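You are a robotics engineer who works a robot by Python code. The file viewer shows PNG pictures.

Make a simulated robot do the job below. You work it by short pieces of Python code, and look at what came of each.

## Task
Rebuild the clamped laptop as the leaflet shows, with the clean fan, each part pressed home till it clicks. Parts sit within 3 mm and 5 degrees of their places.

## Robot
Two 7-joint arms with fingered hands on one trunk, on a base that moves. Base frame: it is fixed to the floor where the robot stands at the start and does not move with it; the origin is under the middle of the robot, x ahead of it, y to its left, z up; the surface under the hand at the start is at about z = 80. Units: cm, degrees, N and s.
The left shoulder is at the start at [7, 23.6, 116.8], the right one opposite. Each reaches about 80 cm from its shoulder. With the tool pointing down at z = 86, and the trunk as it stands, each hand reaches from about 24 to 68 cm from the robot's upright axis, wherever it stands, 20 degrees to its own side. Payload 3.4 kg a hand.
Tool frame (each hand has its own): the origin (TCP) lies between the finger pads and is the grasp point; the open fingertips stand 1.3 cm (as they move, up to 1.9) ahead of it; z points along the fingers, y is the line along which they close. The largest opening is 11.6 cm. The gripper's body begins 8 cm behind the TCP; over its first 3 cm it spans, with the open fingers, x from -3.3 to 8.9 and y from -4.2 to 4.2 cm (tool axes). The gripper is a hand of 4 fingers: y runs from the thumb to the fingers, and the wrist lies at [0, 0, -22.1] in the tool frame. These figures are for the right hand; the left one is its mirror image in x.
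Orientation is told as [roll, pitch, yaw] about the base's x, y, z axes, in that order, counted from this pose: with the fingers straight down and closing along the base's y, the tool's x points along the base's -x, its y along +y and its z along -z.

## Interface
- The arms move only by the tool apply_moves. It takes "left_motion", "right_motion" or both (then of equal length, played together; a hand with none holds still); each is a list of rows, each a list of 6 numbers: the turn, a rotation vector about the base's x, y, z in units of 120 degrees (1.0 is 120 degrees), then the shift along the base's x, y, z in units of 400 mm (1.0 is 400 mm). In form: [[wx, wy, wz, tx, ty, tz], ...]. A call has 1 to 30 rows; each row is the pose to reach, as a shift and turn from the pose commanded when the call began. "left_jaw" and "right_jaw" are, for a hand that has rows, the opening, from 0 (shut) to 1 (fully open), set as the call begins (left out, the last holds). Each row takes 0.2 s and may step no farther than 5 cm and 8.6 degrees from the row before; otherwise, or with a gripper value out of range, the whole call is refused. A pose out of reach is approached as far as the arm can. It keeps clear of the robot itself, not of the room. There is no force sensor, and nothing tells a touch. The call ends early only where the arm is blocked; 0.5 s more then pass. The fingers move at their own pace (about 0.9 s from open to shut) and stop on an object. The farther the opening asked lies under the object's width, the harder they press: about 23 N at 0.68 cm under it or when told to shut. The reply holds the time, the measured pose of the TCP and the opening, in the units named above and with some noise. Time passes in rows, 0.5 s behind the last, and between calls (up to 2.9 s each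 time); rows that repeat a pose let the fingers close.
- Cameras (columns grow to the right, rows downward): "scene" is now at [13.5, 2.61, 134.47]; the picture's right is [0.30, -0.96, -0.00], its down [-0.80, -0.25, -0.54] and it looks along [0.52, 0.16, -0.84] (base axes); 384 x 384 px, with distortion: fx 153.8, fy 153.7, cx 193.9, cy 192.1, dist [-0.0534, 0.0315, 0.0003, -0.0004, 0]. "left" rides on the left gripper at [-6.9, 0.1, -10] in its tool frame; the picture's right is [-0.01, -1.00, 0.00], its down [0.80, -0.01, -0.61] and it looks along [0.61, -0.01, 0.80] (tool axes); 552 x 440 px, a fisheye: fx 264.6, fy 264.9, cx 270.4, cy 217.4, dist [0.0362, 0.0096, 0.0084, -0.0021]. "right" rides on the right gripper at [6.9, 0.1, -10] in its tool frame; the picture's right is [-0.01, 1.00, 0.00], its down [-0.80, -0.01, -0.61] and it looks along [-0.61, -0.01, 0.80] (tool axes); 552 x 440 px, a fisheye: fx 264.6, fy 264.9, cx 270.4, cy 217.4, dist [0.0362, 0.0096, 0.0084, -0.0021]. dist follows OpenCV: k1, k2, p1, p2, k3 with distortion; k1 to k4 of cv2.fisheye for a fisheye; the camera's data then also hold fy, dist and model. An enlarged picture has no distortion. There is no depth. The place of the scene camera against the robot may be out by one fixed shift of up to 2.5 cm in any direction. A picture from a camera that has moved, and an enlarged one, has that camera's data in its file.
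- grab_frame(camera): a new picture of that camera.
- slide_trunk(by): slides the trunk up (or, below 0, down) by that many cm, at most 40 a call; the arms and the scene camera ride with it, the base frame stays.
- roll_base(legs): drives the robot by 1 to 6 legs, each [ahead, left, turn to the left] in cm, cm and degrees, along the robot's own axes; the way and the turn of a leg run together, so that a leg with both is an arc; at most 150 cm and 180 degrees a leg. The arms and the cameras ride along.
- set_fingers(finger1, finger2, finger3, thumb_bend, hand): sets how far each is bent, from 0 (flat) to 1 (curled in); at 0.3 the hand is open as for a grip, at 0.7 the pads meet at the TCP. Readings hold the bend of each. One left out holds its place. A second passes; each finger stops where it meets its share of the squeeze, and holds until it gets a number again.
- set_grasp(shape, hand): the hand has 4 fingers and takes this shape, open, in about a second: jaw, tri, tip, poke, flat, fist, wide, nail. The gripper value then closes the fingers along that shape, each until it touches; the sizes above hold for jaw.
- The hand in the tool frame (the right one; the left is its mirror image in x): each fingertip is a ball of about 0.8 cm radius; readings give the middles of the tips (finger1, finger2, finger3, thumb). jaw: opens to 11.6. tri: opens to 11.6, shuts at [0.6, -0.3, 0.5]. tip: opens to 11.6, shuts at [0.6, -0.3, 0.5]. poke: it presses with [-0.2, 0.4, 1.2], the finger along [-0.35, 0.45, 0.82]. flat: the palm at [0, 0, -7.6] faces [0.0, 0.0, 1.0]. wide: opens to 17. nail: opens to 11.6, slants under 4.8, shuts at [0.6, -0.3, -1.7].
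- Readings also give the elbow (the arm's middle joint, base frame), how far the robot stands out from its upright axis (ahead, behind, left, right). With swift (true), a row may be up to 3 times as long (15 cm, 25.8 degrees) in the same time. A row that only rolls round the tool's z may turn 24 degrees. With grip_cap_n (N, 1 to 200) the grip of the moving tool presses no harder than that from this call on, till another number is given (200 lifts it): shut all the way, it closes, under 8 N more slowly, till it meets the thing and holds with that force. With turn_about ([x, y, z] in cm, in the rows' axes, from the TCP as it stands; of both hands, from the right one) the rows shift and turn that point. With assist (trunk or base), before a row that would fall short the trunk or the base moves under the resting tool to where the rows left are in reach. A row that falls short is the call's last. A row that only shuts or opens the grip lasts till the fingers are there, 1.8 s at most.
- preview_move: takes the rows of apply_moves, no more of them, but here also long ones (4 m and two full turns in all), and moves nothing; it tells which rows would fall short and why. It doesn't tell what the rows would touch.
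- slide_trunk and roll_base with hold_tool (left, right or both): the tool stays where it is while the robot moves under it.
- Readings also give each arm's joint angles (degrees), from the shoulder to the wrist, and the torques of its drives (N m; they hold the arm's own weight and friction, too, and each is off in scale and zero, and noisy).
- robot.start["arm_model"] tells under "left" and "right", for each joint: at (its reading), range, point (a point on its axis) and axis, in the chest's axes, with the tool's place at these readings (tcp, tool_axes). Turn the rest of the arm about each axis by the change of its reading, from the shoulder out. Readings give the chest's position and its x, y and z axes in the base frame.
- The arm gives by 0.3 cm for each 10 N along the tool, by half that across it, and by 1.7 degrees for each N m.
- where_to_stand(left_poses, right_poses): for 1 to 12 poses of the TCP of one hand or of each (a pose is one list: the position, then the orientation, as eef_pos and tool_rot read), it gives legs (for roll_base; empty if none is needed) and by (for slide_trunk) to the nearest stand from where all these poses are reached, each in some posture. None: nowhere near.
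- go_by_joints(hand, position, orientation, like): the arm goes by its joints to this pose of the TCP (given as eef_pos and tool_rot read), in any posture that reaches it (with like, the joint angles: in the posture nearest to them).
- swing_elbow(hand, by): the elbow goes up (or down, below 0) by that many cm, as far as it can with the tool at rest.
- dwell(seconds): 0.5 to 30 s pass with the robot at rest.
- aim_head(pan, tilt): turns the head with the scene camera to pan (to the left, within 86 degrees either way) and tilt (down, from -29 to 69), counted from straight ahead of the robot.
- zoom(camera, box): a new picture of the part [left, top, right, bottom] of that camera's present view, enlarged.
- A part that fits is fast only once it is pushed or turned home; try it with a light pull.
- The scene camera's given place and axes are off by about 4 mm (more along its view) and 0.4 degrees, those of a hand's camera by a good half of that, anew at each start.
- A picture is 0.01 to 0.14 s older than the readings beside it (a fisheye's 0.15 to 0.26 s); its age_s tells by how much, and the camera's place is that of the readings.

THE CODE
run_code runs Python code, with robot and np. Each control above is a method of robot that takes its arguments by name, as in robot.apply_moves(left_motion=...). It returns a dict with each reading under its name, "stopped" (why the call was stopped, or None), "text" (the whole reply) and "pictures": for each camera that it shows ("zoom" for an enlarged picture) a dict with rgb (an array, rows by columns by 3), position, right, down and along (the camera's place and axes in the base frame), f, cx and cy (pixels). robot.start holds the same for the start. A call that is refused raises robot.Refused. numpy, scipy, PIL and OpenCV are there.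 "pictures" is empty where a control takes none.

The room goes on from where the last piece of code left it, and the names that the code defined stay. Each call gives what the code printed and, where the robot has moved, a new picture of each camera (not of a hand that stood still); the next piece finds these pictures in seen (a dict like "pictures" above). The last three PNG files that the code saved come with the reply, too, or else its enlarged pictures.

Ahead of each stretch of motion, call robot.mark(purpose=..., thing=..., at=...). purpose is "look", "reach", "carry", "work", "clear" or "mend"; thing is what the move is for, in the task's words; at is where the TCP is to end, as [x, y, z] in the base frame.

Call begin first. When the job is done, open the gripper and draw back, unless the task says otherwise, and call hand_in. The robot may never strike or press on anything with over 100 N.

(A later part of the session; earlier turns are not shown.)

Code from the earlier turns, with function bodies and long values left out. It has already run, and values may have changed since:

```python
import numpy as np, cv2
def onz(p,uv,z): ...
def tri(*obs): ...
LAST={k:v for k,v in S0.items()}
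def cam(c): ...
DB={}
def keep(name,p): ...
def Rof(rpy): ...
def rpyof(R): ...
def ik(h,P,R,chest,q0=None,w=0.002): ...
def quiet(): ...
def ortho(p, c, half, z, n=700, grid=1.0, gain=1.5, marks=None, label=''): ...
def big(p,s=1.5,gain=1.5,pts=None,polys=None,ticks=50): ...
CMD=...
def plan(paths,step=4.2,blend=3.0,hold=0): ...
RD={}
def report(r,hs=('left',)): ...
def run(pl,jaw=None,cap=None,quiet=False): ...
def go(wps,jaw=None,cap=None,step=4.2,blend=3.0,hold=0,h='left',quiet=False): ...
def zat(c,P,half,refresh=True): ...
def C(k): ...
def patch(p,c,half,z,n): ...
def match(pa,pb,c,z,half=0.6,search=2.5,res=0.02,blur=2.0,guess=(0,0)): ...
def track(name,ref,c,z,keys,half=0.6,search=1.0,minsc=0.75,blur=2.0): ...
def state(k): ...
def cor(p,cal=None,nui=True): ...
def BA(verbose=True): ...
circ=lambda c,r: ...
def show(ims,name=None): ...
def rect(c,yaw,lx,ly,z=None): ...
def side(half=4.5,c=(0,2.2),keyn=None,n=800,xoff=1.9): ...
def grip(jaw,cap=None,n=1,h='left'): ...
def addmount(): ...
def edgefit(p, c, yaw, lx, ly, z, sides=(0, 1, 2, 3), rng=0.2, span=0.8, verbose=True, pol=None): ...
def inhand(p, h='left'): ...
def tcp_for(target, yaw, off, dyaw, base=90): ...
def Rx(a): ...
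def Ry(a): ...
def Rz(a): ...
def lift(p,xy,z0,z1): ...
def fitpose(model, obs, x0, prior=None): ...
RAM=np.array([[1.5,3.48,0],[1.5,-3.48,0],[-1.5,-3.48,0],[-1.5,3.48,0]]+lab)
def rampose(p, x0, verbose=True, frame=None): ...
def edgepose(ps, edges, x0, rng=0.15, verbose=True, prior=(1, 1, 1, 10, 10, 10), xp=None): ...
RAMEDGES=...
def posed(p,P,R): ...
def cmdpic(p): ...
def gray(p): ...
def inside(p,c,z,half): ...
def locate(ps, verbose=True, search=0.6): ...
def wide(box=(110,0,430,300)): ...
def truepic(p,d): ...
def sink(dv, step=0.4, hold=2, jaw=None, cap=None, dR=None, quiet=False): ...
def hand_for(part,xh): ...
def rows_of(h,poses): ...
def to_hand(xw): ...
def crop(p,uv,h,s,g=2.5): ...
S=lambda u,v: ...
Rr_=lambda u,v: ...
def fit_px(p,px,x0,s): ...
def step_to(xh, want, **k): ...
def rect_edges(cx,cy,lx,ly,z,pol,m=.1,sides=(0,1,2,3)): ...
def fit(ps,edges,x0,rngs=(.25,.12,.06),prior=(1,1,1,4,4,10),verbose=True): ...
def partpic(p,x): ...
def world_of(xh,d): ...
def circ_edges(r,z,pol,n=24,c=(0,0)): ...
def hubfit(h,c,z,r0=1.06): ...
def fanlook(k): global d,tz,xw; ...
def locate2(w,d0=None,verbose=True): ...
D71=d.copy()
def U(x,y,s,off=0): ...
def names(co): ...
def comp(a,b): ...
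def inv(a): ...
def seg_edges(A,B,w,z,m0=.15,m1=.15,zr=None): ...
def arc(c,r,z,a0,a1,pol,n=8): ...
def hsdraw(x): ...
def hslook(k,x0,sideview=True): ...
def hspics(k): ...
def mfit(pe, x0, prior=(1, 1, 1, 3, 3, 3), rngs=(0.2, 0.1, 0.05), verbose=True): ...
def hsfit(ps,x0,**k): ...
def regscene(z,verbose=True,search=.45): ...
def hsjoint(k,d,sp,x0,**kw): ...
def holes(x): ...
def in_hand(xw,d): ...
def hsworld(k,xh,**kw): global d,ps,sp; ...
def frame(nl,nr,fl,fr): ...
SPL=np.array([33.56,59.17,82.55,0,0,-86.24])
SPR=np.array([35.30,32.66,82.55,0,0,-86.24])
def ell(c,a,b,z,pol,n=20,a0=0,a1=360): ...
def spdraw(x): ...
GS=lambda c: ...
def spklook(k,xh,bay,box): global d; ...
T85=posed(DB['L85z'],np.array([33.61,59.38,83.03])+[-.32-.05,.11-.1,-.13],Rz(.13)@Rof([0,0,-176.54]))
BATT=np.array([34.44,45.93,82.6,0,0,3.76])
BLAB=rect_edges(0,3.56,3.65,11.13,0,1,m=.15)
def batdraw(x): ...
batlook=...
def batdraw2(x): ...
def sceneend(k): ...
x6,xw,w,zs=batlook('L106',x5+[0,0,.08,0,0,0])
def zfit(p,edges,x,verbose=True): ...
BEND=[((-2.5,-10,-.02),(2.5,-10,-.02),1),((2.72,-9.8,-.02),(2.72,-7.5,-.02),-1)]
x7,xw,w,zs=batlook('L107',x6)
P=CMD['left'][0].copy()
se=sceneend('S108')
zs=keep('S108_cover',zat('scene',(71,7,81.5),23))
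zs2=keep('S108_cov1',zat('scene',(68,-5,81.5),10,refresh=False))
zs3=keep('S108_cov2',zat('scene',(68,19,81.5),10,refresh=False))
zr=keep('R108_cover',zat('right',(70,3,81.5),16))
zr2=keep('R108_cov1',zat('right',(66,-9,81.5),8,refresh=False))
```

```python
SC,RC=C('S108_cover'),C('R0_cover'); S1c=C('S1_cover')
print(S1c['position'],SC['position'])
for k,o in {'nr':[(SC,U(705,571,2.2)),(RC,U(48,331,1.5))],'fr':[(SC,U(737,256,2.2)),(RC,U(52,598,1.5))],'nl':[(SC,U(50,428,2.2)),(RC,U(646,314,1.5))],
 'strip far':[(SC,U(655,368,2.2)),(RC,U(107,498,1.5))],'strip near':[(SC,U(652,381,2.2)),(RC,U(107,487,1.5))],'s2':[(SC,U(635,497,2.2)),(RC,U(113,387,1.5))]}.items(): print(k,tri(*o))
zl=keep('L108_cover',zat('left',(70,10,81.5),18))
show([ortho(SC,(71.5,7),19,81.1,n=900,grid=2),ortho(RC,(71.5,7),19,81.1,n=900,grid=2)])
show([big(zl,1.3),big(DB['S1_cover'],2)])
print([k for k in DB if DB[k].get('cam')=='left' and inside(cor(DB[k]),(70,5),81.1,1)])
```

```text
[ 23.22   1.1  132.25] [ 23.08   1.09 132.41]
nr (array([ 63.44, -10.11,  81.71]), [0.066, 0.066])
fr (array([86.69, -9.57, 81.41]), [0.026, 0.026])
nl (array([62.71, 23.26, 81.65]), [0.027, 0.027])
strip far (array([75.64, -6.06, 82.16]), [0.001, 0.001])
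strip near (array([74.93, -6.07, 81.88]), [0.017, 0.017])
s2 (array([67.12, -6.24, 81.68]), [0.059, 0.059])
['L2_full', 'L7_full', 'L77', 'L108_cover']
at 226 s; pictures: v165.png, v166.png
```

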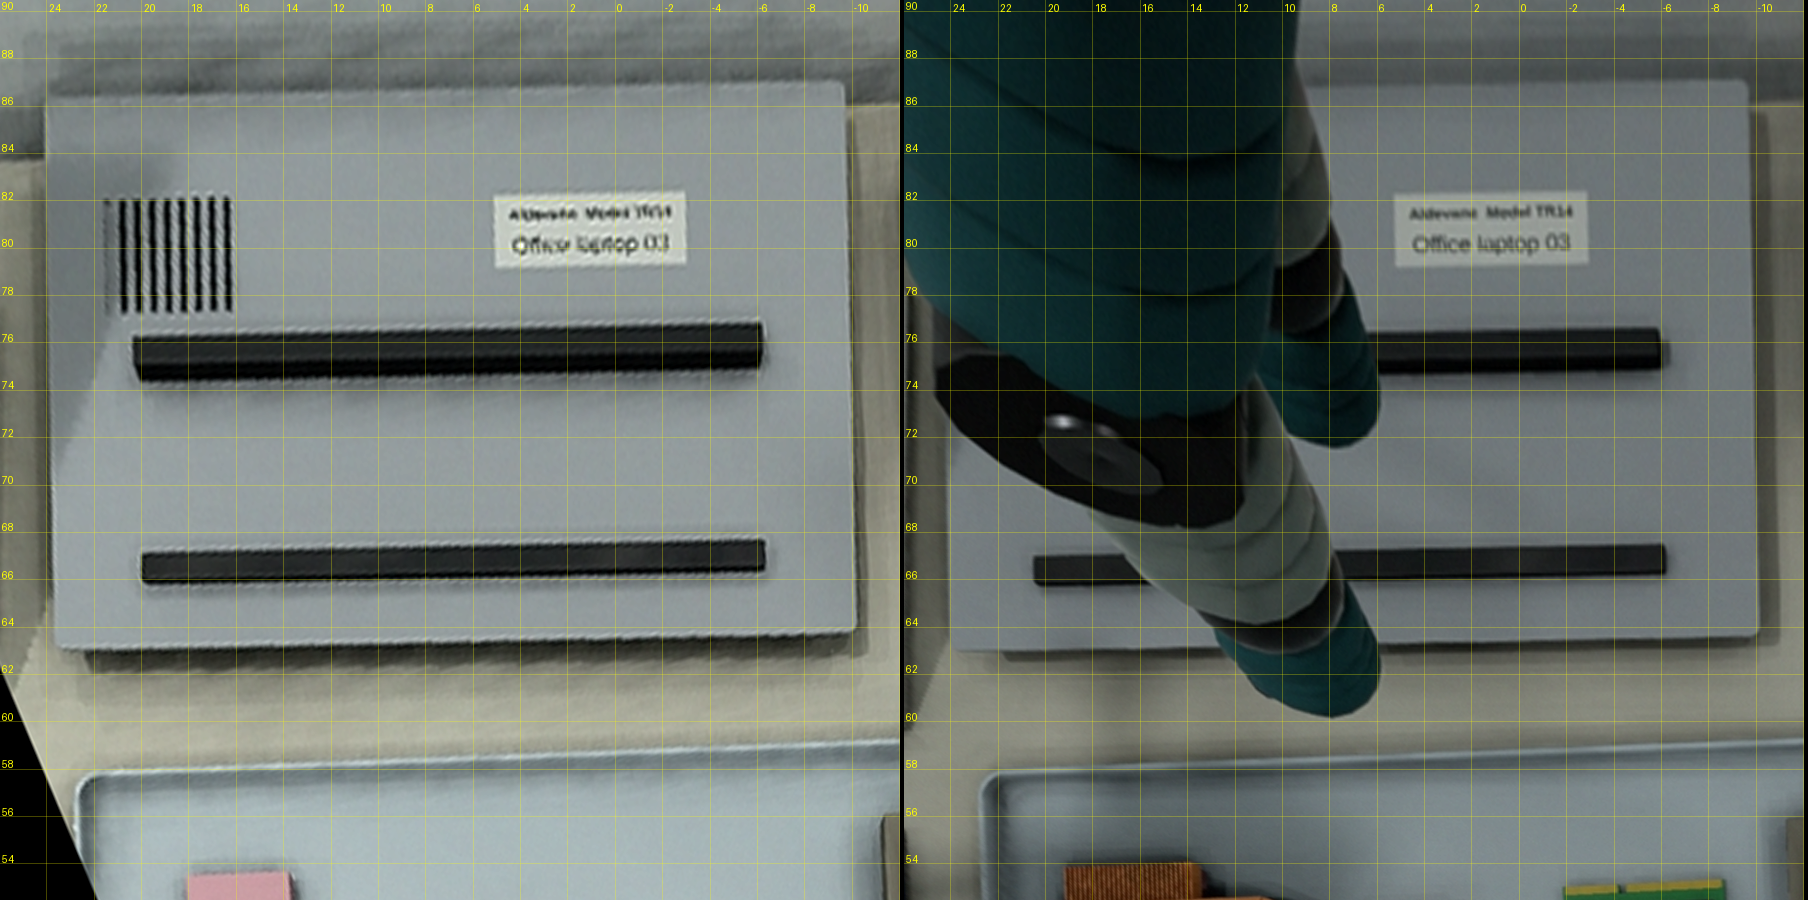

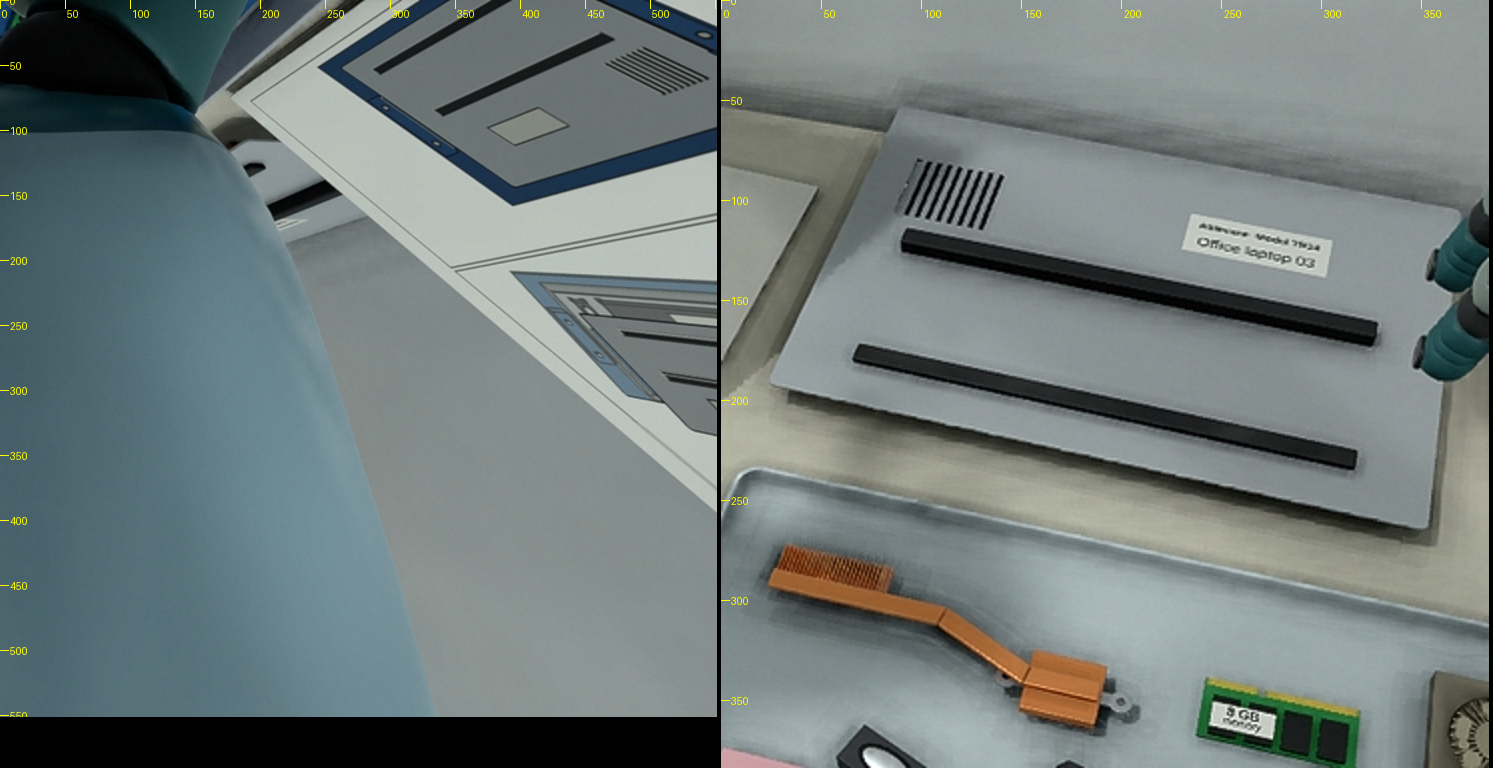

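```python
print({k:v for k,v in RD.items() if 'left_' not in k and 'right_' not in k})
ws=robot.where_to_stand(left_poses=[[75,6.8,81.3,0,0,91],[75,6.8,86,0,0,91],[41,46.4,83,0,0,93.8],[45,25,88,0,0,92]]); print(ws['text'])
T67=posed(DB['L67'],np.array([45.15,58.27,83.74])+[-.16,-.06,-.07],Rz(-.08)@Rof([0,0,3.76]))
T71=posed(DB['L71_rear'],np.array([45.33,58.38,83.12])+D71[:3],Rz(D71[3])@Rof([0,0,3.76]))
cam('scene'); sa=cor(keep('S108_rr',zat('scene',(50,32,83),7,refresh=False))); sb=cor(keep('S108_fr',zat('scene',(32,31,83),7,refresh=False)))
show([ortho(sa,(52,31),3,83.0,n=600,grid=.5),ortho(sb,(31.5,30),3,83.0,n=600,grid=.5),ortho(C('L0_spkR'),(33,30.5),3,83.0,n=600,grid=.5)])
show([ortho(T71,(51,59),4,83.0,n=600,grid=.5),ortho(T85,(31,61),3,83.0,n=600,grid=.5,gain=2.5),ortho(C('L0_fan'),(50,62),4,83.0,n=600,grid=.5)])
```

```text
{'stopped': None, 't': 226.3, "left joints allow a turn about the tool's z of": [190.0, -160.0], "right joints allow a turn about the tool's z of": [340.0, -10.0], 'trunk travel left (down, up)': [-67.4, 26.6], 'robot x, y, heading': [10.12, -0.29, 0.1], 'stands out': [39.4, 26.3, 55.4, 56.6], 'chest position': [10.28, 0.15, 116.91], 'chest axes': [[1.0, -0.0001, -0.0014], [0.0001, 1.0, -0.0007], [0.0014, 0.0007, 1.0]], 'head pan, tilt': [17.2, 56.8]}
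legs: [[7.5, -15.0, 0.0], [0.0, 0.0, -15.0]]
by: 0.0
at 226 s; pictures: scene, v167.png, v168.png
```

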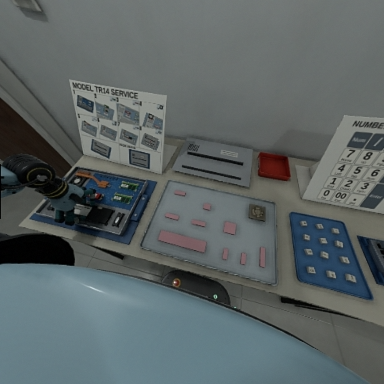

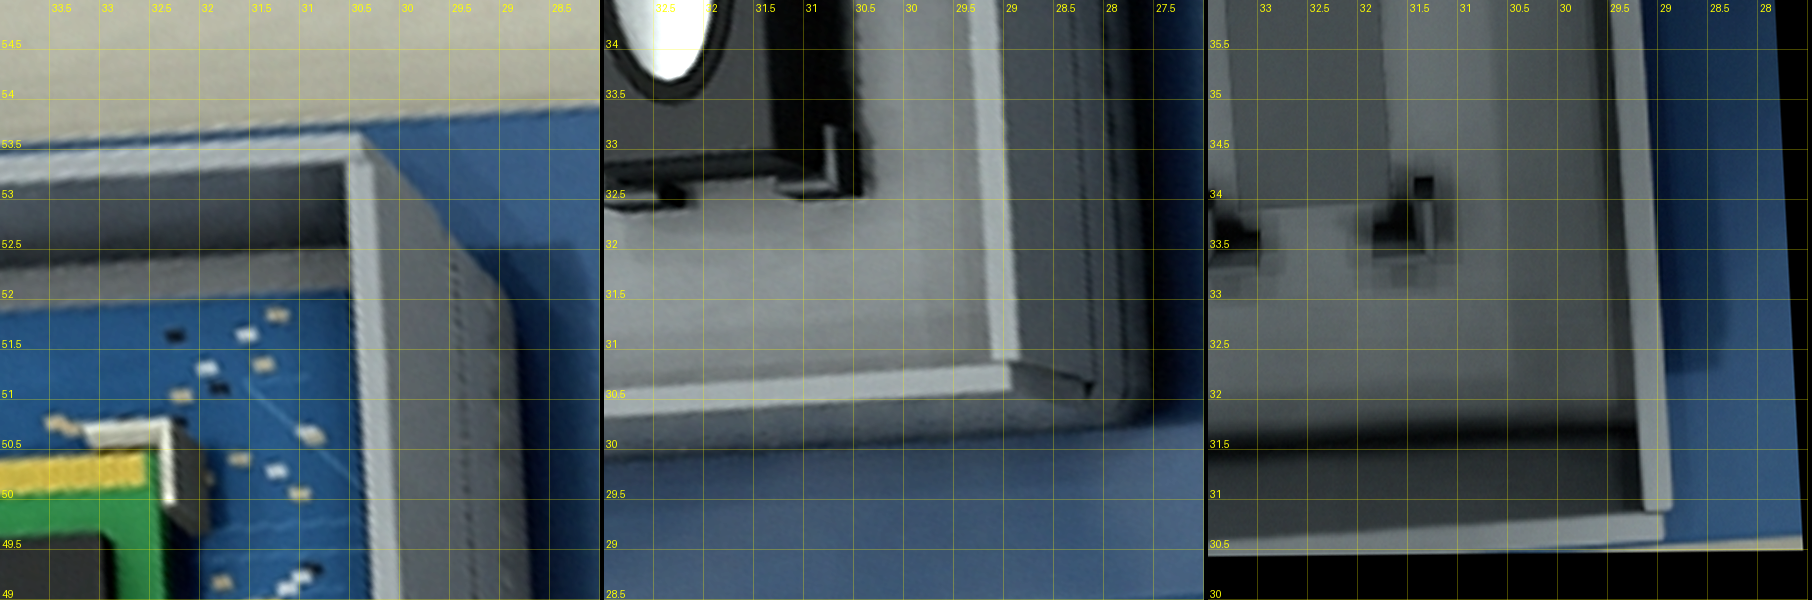

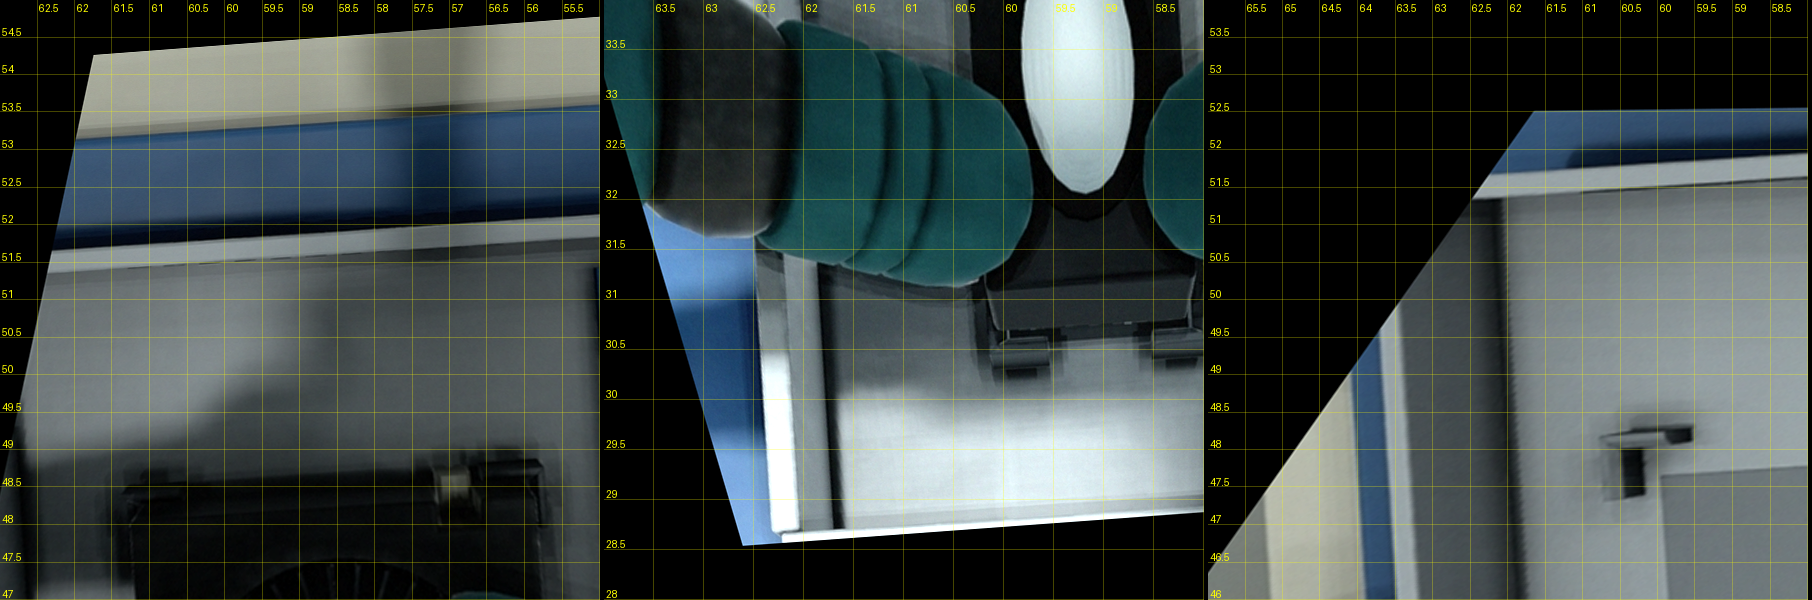

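```python
pr=cam('right'); pl_=cam('left')
za=robot.zoom(camera='right',box=[300,0,552,300])['pictures']['zoom']; za['cam']='right'
zb=robot.zoom(camera='left',box=[0,180,200,440])['pictures']['zoom']; zb['cam']='left'
zs=robot.zoom(camera='scene',box=[0,200,384,384])['pictures']['zoom']; zs['cam']='scene'
show([big(za,1.2,gain=3),big(zb,1.2,gain=3),big(zs,1.7,gain=2)])
for ang in(-12,-15,-18):
    Rb=Rz(ang); c0=np.array([10.12,-.29,0]); ch=c0+Rb@np.array([.2,.3,0])+[0,0,116.8]
    for Pw in([75,6.8,81.3],[75,6.8,86],[47,7,87],[47,20,87],[45,33,87],[41,46.3,87],[41,46.3,83.2]):
        Pl=Rb.T@(np.array(Pw)-ch); q,e=ik('left',Pl,Rb.T@Rof([0,0,92]),np.zeros(3),np.array([75,30,-95,90,-100,85,70.]))
        print(ang,Pw,np.round(q),round(e,2))
```

```text
-12 [75, 6.8, 81.3] [ 76.  14. -89.  34. -95.  77.  34.] 0.0
-12 [75, 6.8, 86] [ 80.  19. -89.  42. -95.  82.  38.] 0.0
-12 [47, 7, 87] [  77.   52.  -92.  129. -104.   85.   92.] 0.0
-12 [47, 20, 87] [  76.   83.  -94.  137. -104.   80.   70.] 0.0
-12 [45, 33, 87] [  75.  110.  -95.  136. -100.   73.   41.] 0.0
-12 [41, 46.3, 87] [ 75. 128. -98. 124. -93.  69.  10.] 0.0
-12 [41, 46.3, 83.2] [  71.  124. -102.  121.  -96.   60.   12.] 0.0
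-15 [75, 6.8, 81.3] [ 76.  23. -89.  44. -96.  77.  39.] 0.0
-15 [75, 6.8, 86] [ 80.  26. -89.  50. -95.  82.  41.] 0.0
-15 [47, 7, 87] [  76.   57.  -93.  132. -105.   85.   93.] 0.0
-15 [47, 20, 87] [  76.   88.  -94.  140. -104.   79.   70.] 0.0
-15 [45, 33, 87] [  74.  116.  -96.  138. -100.   72.   40.] 0.0
-15 [41, 46.3, 87] [ 74. 133. -99. 124. -93.  68.   8.] 0.0
-15 [41, 46.3, 83.2] [  70.  129. -104.  122.  -95.   59.   10.] 0.0
-18 [75, 6.8, 81.3] [ 75.  30. -90.  52. -96.  77.  42.] 0.0
-18 [75, 6.8, 86] [ 80.  33. -89.  57. -95.  82.  44.] 0.0
-18 [47, 7, 87] [  76.   62.  -93.  135. -105.   84.   94.] 0.0
-18 [47, 20, 87] [  75.   94.  -95.  142. -105.   77.   70.] 0.0
-18 [45, 33, 87] [  73.  122.  -96.  139. -100.   70.   38.] 0.0
-18 [41, 46.3, 87] [  74.  138. -100.  124.  -92.   66.    5.] 0.0
-18 [41, 46.3, 83.2] [  69.  133. -105.  122.  -94.   57.    8.] 0.0
at 226 s; pictures: v169.png
```

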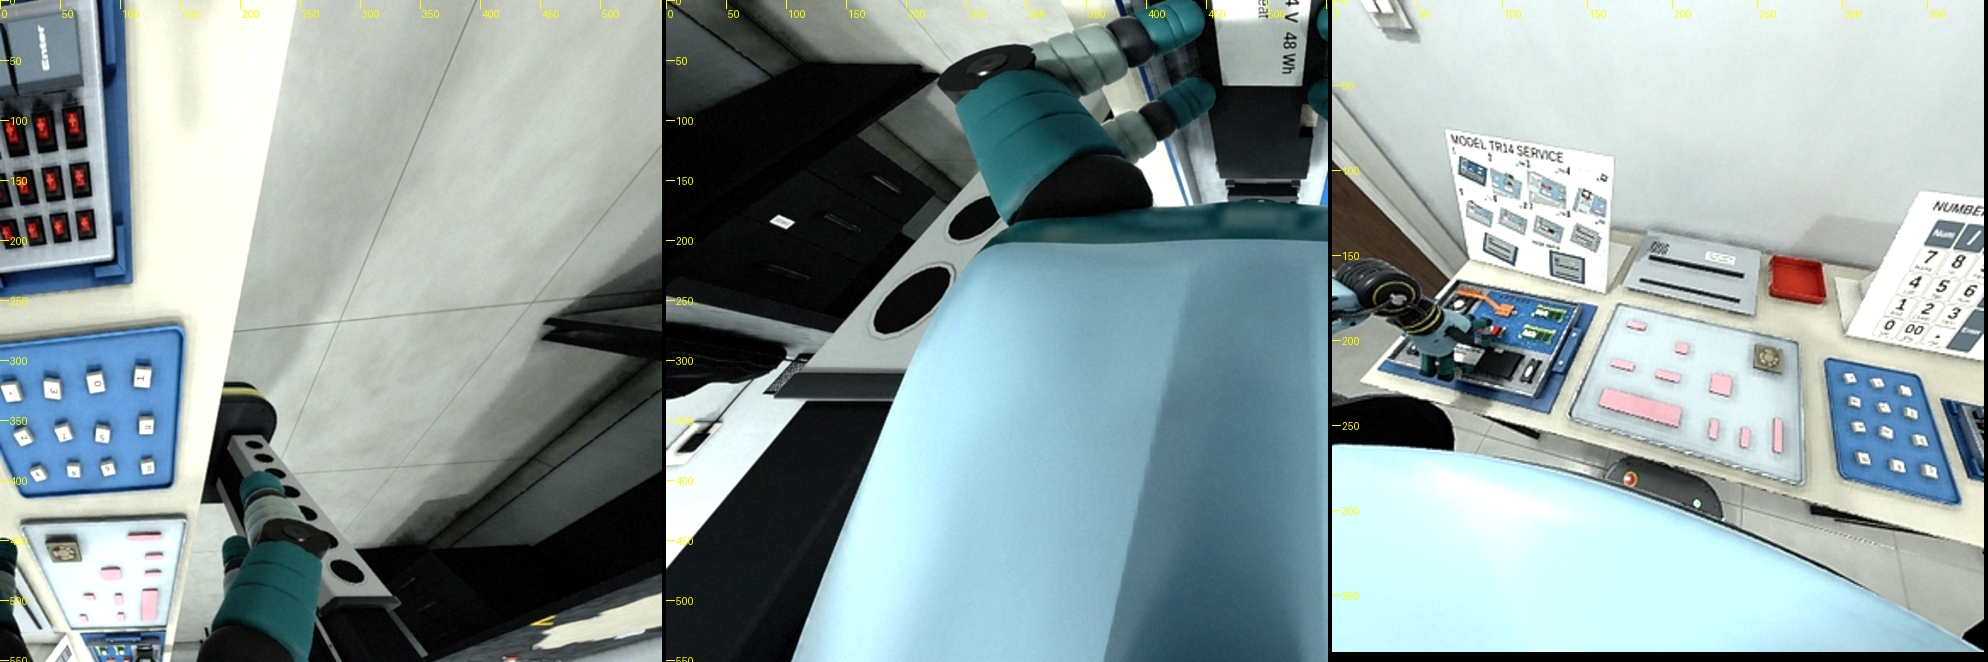

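```python
P0=CMD['left'][0]; P=np.array([52,26,90.])
pl=plan({'left':[(P0+[.6,-.4,3.5],None),(P,[0,0,104])]},step=4.2,blend=3.0,hold=0)
pv=robot.preview_move(left_motion=rows_of('left',pl['left'])); print(pv['text'])
robot.mark(purpose='clear',thing='battery',at=[float(v) for v in P])
r=run(pl,{'left':5.1},cap=20)
s=keep('S109',zat('scene',(40,47,82),20)); s2=keep('S109_batL',zat('scene',(34,55,82.3),6,refresh=False))
lw=keep('L109',wide((0,0,400,330)))
show([big(s,2.2,gain=1.8),big(cor(s2),2.2,gain=2.5,polys=batdraw(BATT))])
```

```text
every row is in reach
left fingertips at the last pose, as now bent (base frame): [[48.7, 27.0, 91.5], [49.6, 23.3, 91.5], [55.1, 24.7, 91.5], [54.2, 28.4, 91.5]]
left t 229.5 stopped None pos [52.02, 25.89, 90.34] rot [0.1, -0.2, 103.8] w 5.11 | err [ 0.02 -0.11  0.34]
   tips [[-1.87, 3.01, -1.18], [1.82, 3.18, -1.16], [1.84, -3.08, -1.1], [-1.91, -3.12, -1.13]] bend [0.56, 0.56, 0.56, 0.48]
   q [97.2, 65.6, -105.5, 117.3, -91.5, 80.7, 65.3] tq [6.44, -1.31, 6.95, -0.34, -0.04, 0.11, -0.04]
at 229 s; pictures: scene, left, v170.png
```

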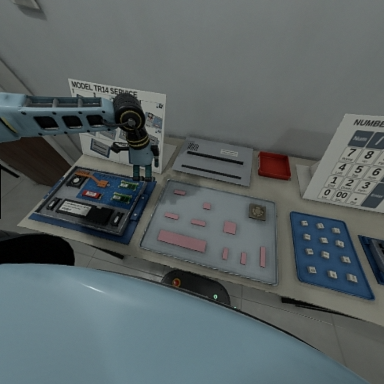

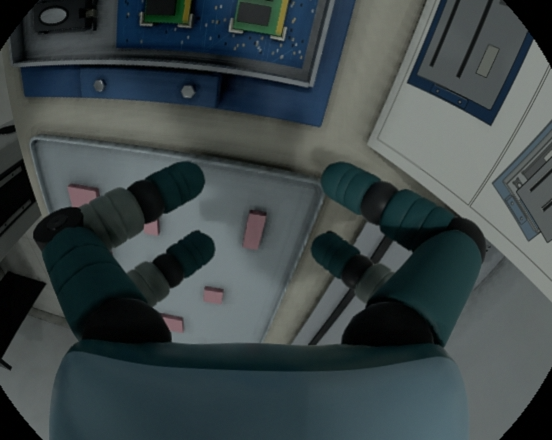

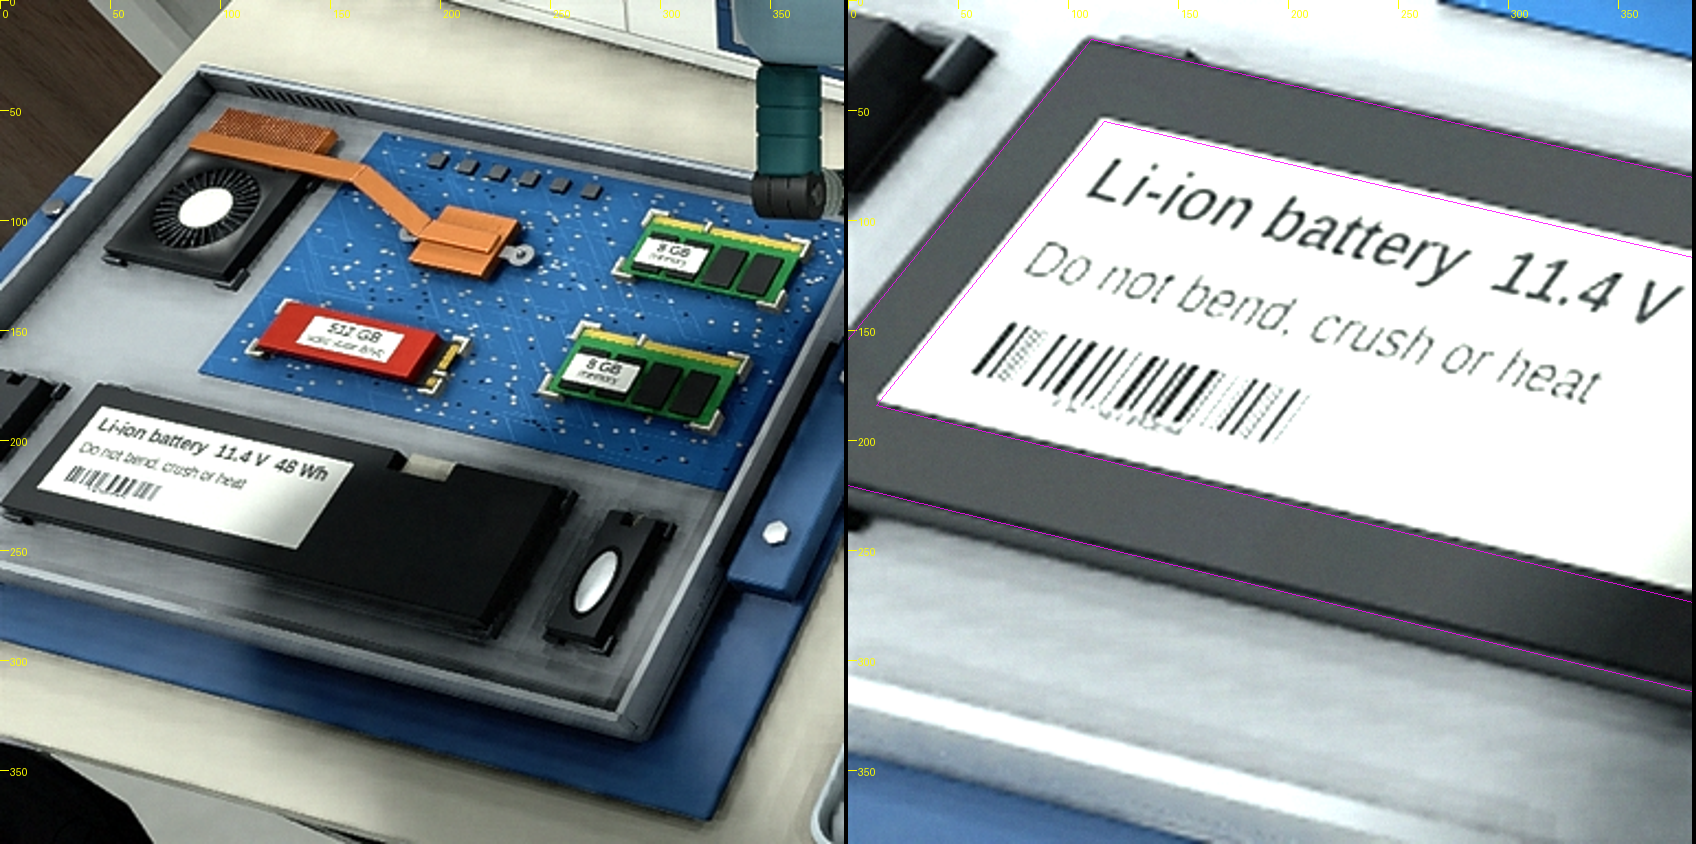

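```python
cam('scene')
def sz(k,c,half):
    z=keep(k,zat('scene',c,half,refresh=False)); q=dict(cor(z)); q['position']=q['position']+SH; return q
zb_=zat('scene',(45,42,82),6,refresh=False); SH=regscene(zb_)['position']-cor(zb_)['position']
pA=sz('S109_ram',(46,36.3,82.2),6); pB=sz('S109_ssd',(44,48,82.5),6); pF=sz('S109_fan',(46,58,82.4),6); pL=sz('S109_spkL',(33.6,57,82.5),6); pM=sz('S109_batM',(34.4,46,82.5),6); pE=sz('S109_batR',(35,36,82.5),6)
print('RAM model',RAM if not hasattr(RAM,'shape') else RAM.shape, len(RAMEDGES))
xb=mfit([(pL,BLAB),(pM,BLAB),(pE,BEND[:1]),(pL,[((2.4,10,-.02),(-2.4,10,-.02),-1),((2.72,3,-.02),(2.72,8,-.02),-1)])],BATT,prior=(.1,.1,1,1,1,.3),rngs=(.2,.1,.05))
zfit(pL,ell((0,-.335),.525,1.21,0,1),SPL); zfit(pE,ell((0,-.335),.525,1.21,0,1),SPR)
show([ortho(pA,(46.3,36.2),5.2,82.2,n=800,grid=0,marks=[rect((49.27,36.39),3.76,3.0,6.8),rect((43.36,36.0),3.76,3.0,6.8)]),big(pB,2.1,gain=1.6)])
show([big(pF,2.1,gain=1.8),big(pL,2.1,gain=2.2)])
```

```text
scene shift [0.   0.02 0.  ] n 46 45
RAM model (8, 3) 9
pose [34.59 46.39 82.27  0.17 -0.26  4.05] n [163 125  50  83] median mm 0.06 inl 1.00
pose [ 33.56  59.17  82.75   0.    -0.   -86.24] n [14] median mm 0.22 inl 0.71
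pose [ 35.3   32.66  82.73  -0.    -0.   -86.24] n [48] median mm 0.10 inl 1.00
at 229 s; pictures: v171.png, v172.png
```

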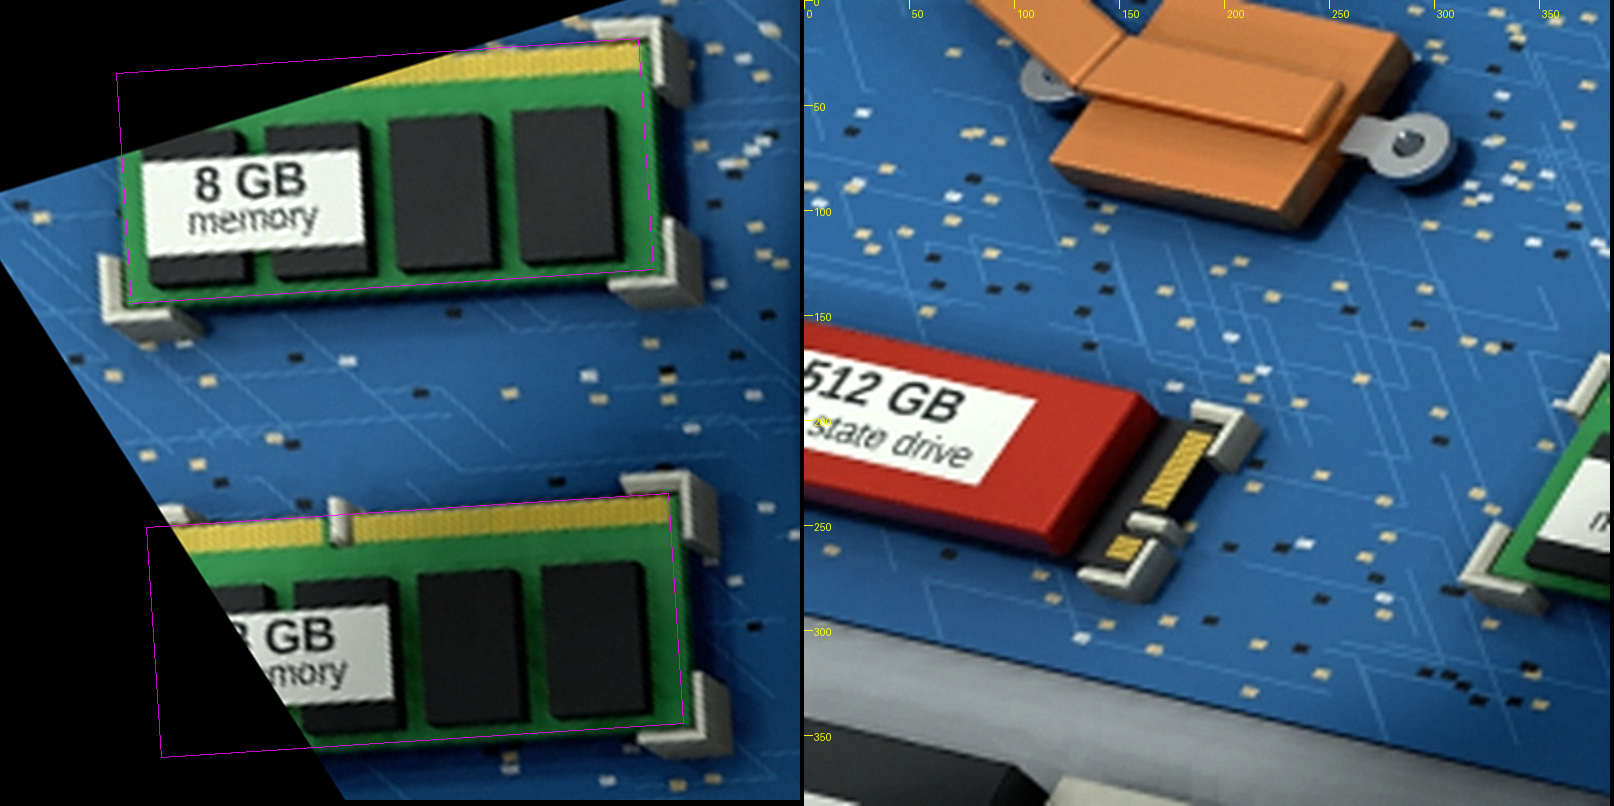

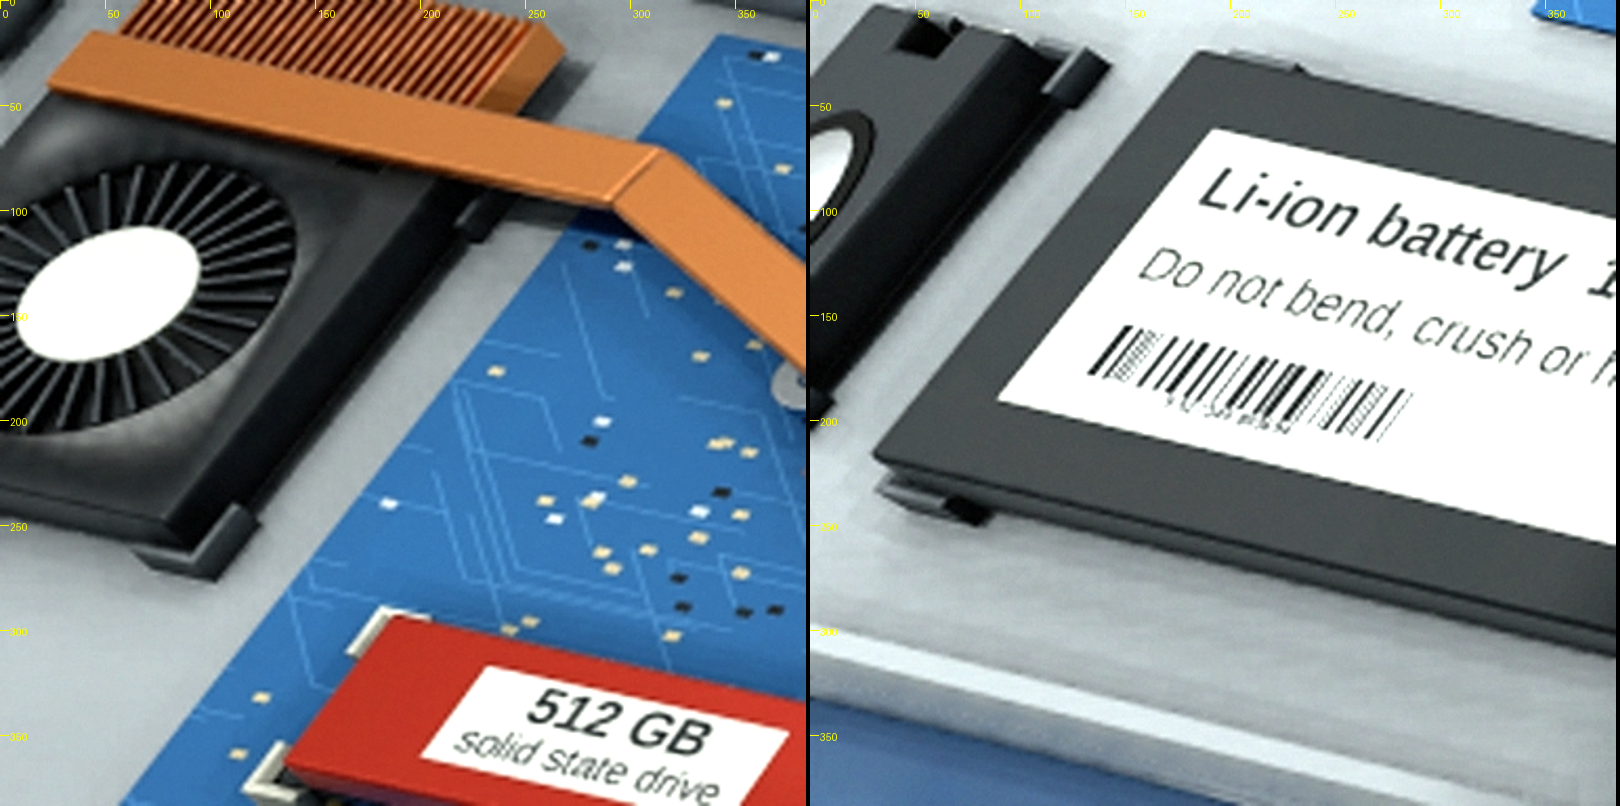

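```python
keep('S109_full',LAST['scene'])
robot.mark(purpose='reach',thing='bottom cover',at=[56.8,15.9,90.0])
b0=np.array(RD['robot x, y, heading'])
r=robot.roll_base(legs=[[0,0,-13]]); report(r); print(r['text'][:600])
b1=np.array(r['robot x, y, heading']); print(b0,b1,r['chest position'],r['chest axes'])
Rb=Rz(b1[2]-b0[2])
for hnd in('left','right'):
    Pq,Rq=CMD[hnd]; CMD[hnd]=(np.r_[b1[:2],0]+Rb@(Pq-np.r_[b0[:2],0]),Rb@Rq); print(hnd,CMD[hnd][0],rpyof(CMD[hnd][1]),r[hnd+'_eef_pos'],r[hnd+'_tool_rot'])
```

```text
left t 230.5 stopped None pos [56.56, 15.69, 90.2] rot [0.1, -0.4, 90.9] w 5.11 | err [  4.56 -10.31   0.2 ]
   tips [[-1.87, 3.01, -1.18], [1.82, 3.18, -1.16], [1.84, -3.08, -1.1], [-1.91, -3.12, -1.13]] bend [0.56, 0.56, 0.56, 0.48]
   q [97.1, 65.7, -105.6, 117.3, -91.6, 80.8, 65.3] tq [6.28, -1.6, 6.79, -0.75, -0.1, 0.16, 0.05]
t: 230.5
left_eef_pos: [56.56, 15.69, 90.2]
left_tool_rot: [0.1, -0.4, 90.9]
left_width: 5.11
left_shape: nail
left_bend: [0.56, 0.56, 0.56, 0.48]
left_fingertips: [[-1.87, 3.01, -1.18], [1.82, 3.18, -1.16], [1.84, -3.08, -1.1], [-1.91, -3.12, -1.13]]
left_joint angles: [97.1, 65.7, -105.6, 117.3, -91.6, 80.8, 65.3]
left_joint torques: [6.28, -1.6, 6.79, -0.75, -0.1, 0.16, 0.05]
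left_elbow: [40.87, 41.46, 117.71]
right_eef_pos: [31.73, -48.27, 102.93]
right_tool_rot: [-0.3, -10.2, 77.1]
right_width: 11.58
right_shape: jaw
right_bend: [0.3, 0.3, 0.3, 0.3]
right_fingertips: [[1.96, 6.62, 0.5], [
[10.12 -0.28  0.1 ] [ 10.09   0.11 -13.1 ] [10.19, -0.26, 116.39] [[0.9749, -0.2228, -0.0014], [0.2228, 0.9749, 0.0015], [0.001, -0.0018, 1.0]]
left [56.86 16.13 90.  ] [ 0.   0.  90.8] [56.56, 15.69, 90.2] [0.1, -0.4, 90.9]
right [ 31.6  -47.79 103.  ] [  0.  -10.   76.8] [31.73, -48.27, 102.93] [-0.3, -10.2, 77.1]
at 231 s; pictures: scene, right, left
```

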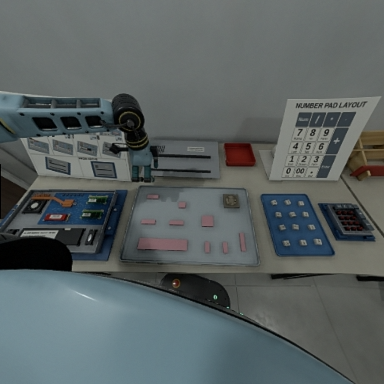

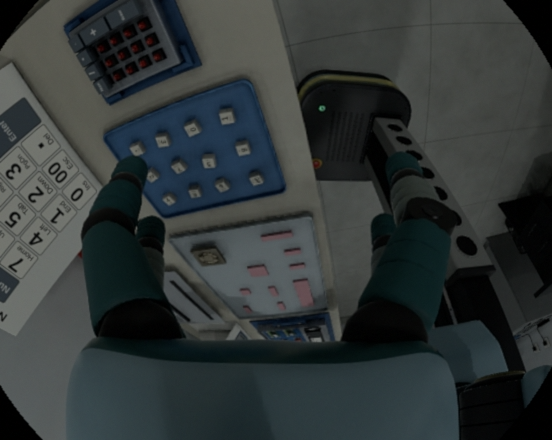

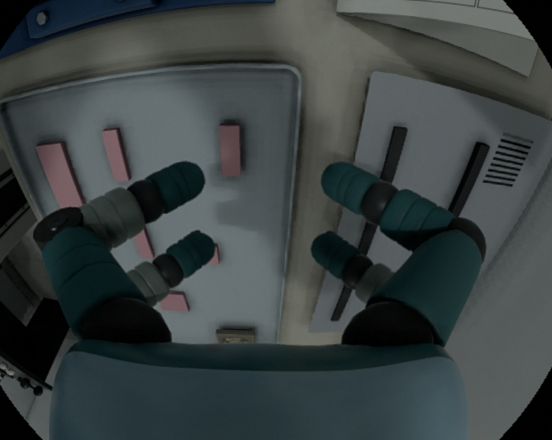

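```python
CMD['left']=(np.array([56.72,15.82,90.05]),Rof([0,0,90.85])); CMD['right']=(np.array([31.75,-48.2,103.]),Rof([0,-10,77]))
za=keep('L110a',zat('left',(66,21,81.5),5)); zb=keep('L110b',zat('left',(77,19,82),7,refresh=False)); zc=keep('L110c',zat('left',(68,-7,81.5),9,refresh=False))
zr=keep('R110',zat('right',(68,-5,81.5),12))
show([big(za,1.4,gain=2),big(zb,1.4,gain=2)])
show([big(zc,1.4,gain=2),big(zr,1.4,gain=2)])
```

```text
at 231 s; pictures: v173.png, v174.png
```

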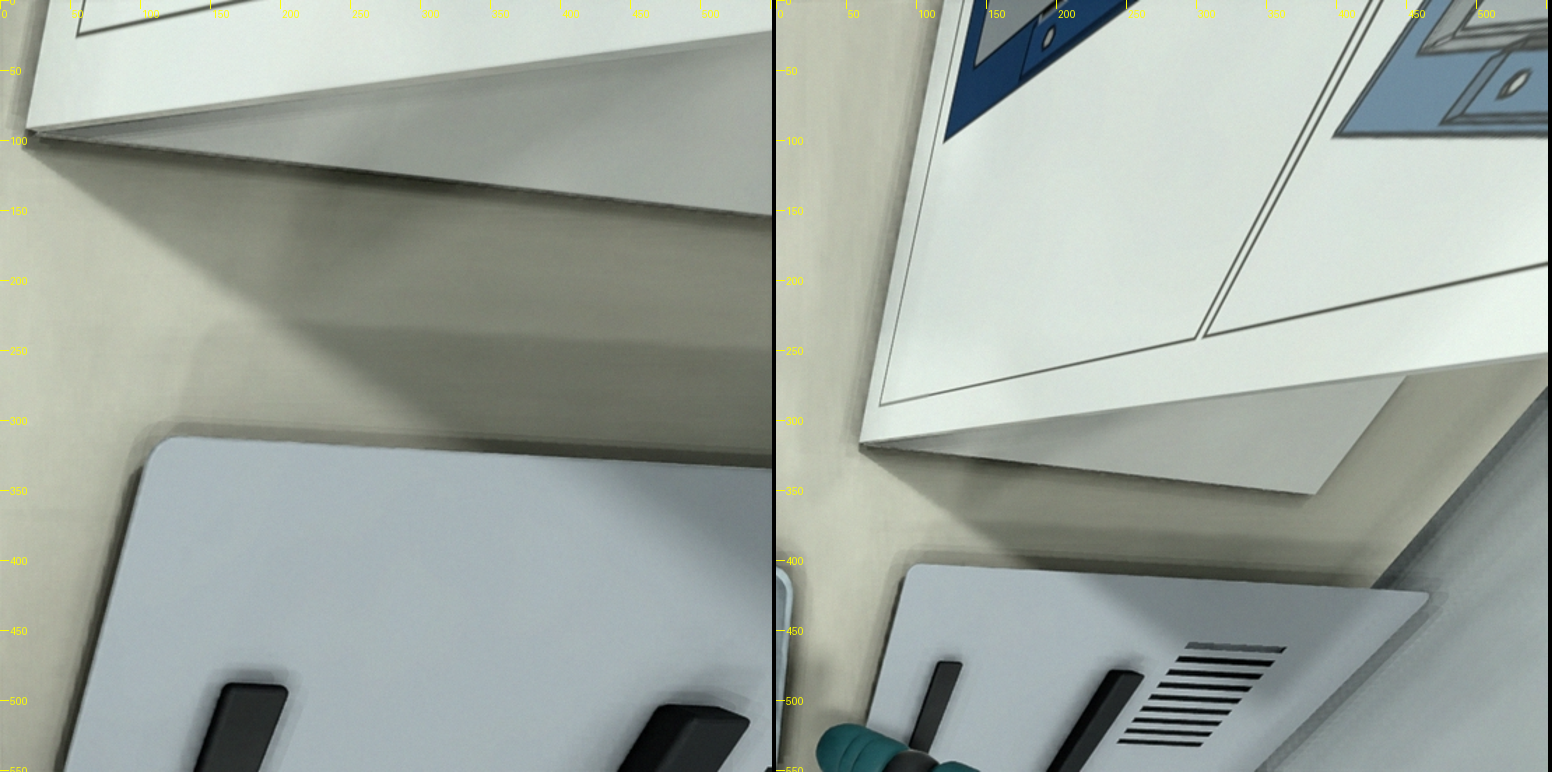

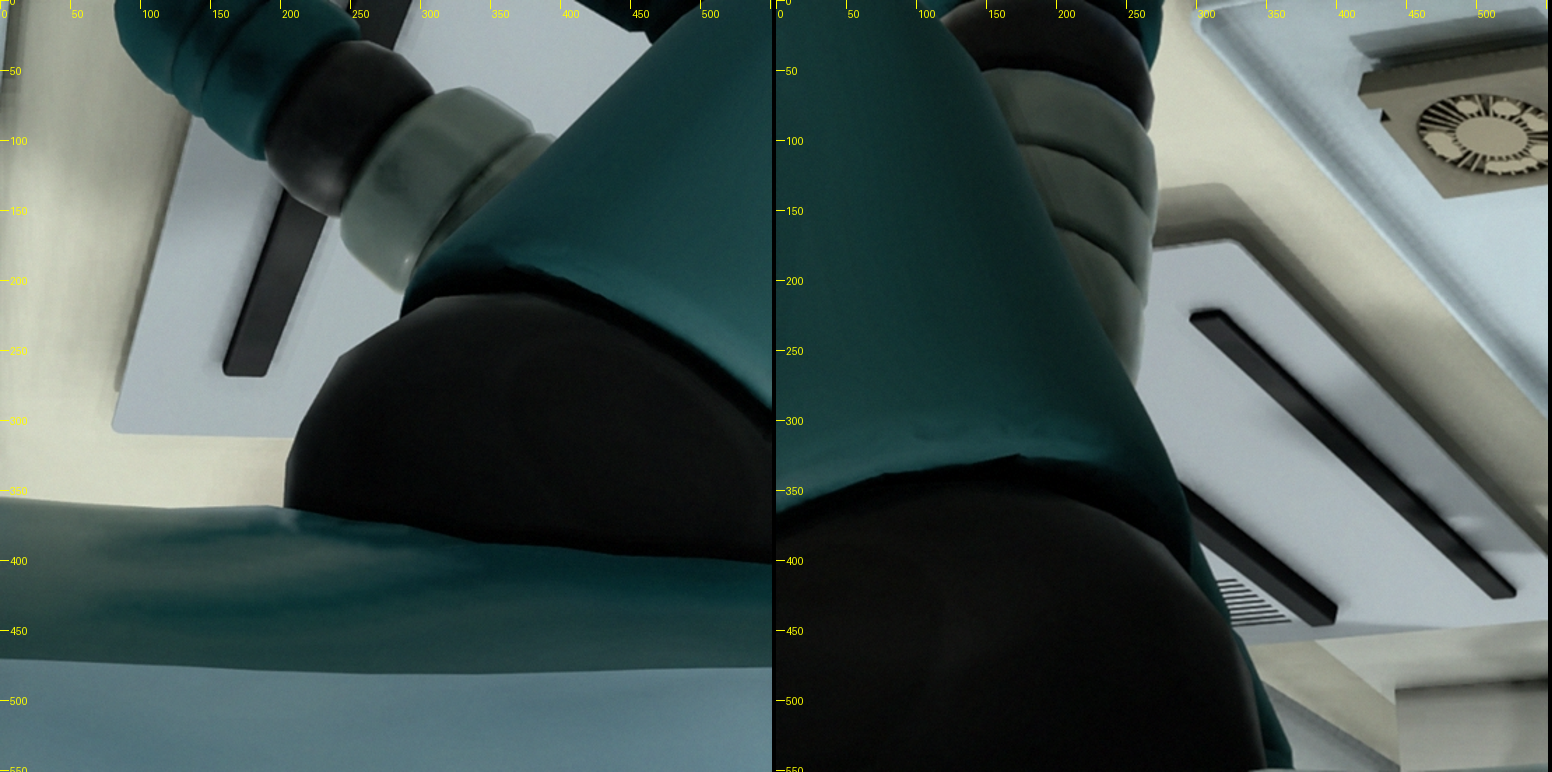

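```python
La,Lb,Lc=[cmdpic(DB[k]) for k in('L110a','L110b','L110c')]; S2=C('S108_cov2'); S1_=C('S108_cov1'); RR=C('R110')
pp={'low strip L near':[(La,U(224,685,1.4)),(S2,U(1133,391,2.2,848))],'low strip L far':[(La,U(288,686,1.4)),(S2,U(1146,354,2.2,848))],
'handle top near':[(La,U(694,706,1.4)),(S2,U(1244,120,2.2,848))],'handle top far':[(La,U(750,712,1.4)),(S2,U(1257,87,2.2,848))],'handle base near':[(La,U(656,706,1.4)),(S2,U(1245,142,2.2,848))],
'corner nl':[(La,U(153,436,1.4)),(S2,U(937,444,2.2,848))],'corner fl':[(Lb,U(1433,593,1.4,776)),(SC,U(180,151,2.2))],
'vent':[(Lb,U(1119,742,1.4,776)),(S2,U(1430,91,2.2,848))],
'low R near':[(Lc,U(224,375,1.4)),(S1_,U(414,398,2.2)),(RR,U(1222,313,1.4,776))],
'leaf base far':[(Lb,U(1315,493,1.4,776)),(SC,U(97,232,2.2))]}
for k,o in pp.items(): print(k,*tri(*o))
print('leaf base near',onz(Lb,U(860,445,1.4,776),80.0))
show([ortho(La,(68,20),6,81.45,n=600,grid=.5),ortho(S2,(68,20),6,81.45,n=600,grid=.5),ortho(Lb,(78,18),9,81.45,n=600,grid=1)])
```

```text
low strip L near [64.09 18.6  84.31] [0.682, 0.682]
low strip L far [64.96 18.64 84.56] [0.661, 0.661]
handle top near [70.66 18.59 85.8 ] [0.26, 0.26]
handle top far [71.43 18.56 85.99] [0.183, 0.183]
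handle base near [70.42 18.48 85.43] [0.292, 0.292]
corner nl [62.13 22.07 83.61] [0.936, 0.936]
corner fl [79.29 21.45 86.46] [0.36, 0.36]
vent [73.62 15.18 84.84] [0.151, 0.151]
low R near [65.71 -7.02 81.94] [0.678, 0.799, 0.665]
leaf base far [71.84 23.57 86.98] [0.095, 0.095]
leaf base near [61.25 25.04 80.  ]
at 231 s; pictures: v175.png
```

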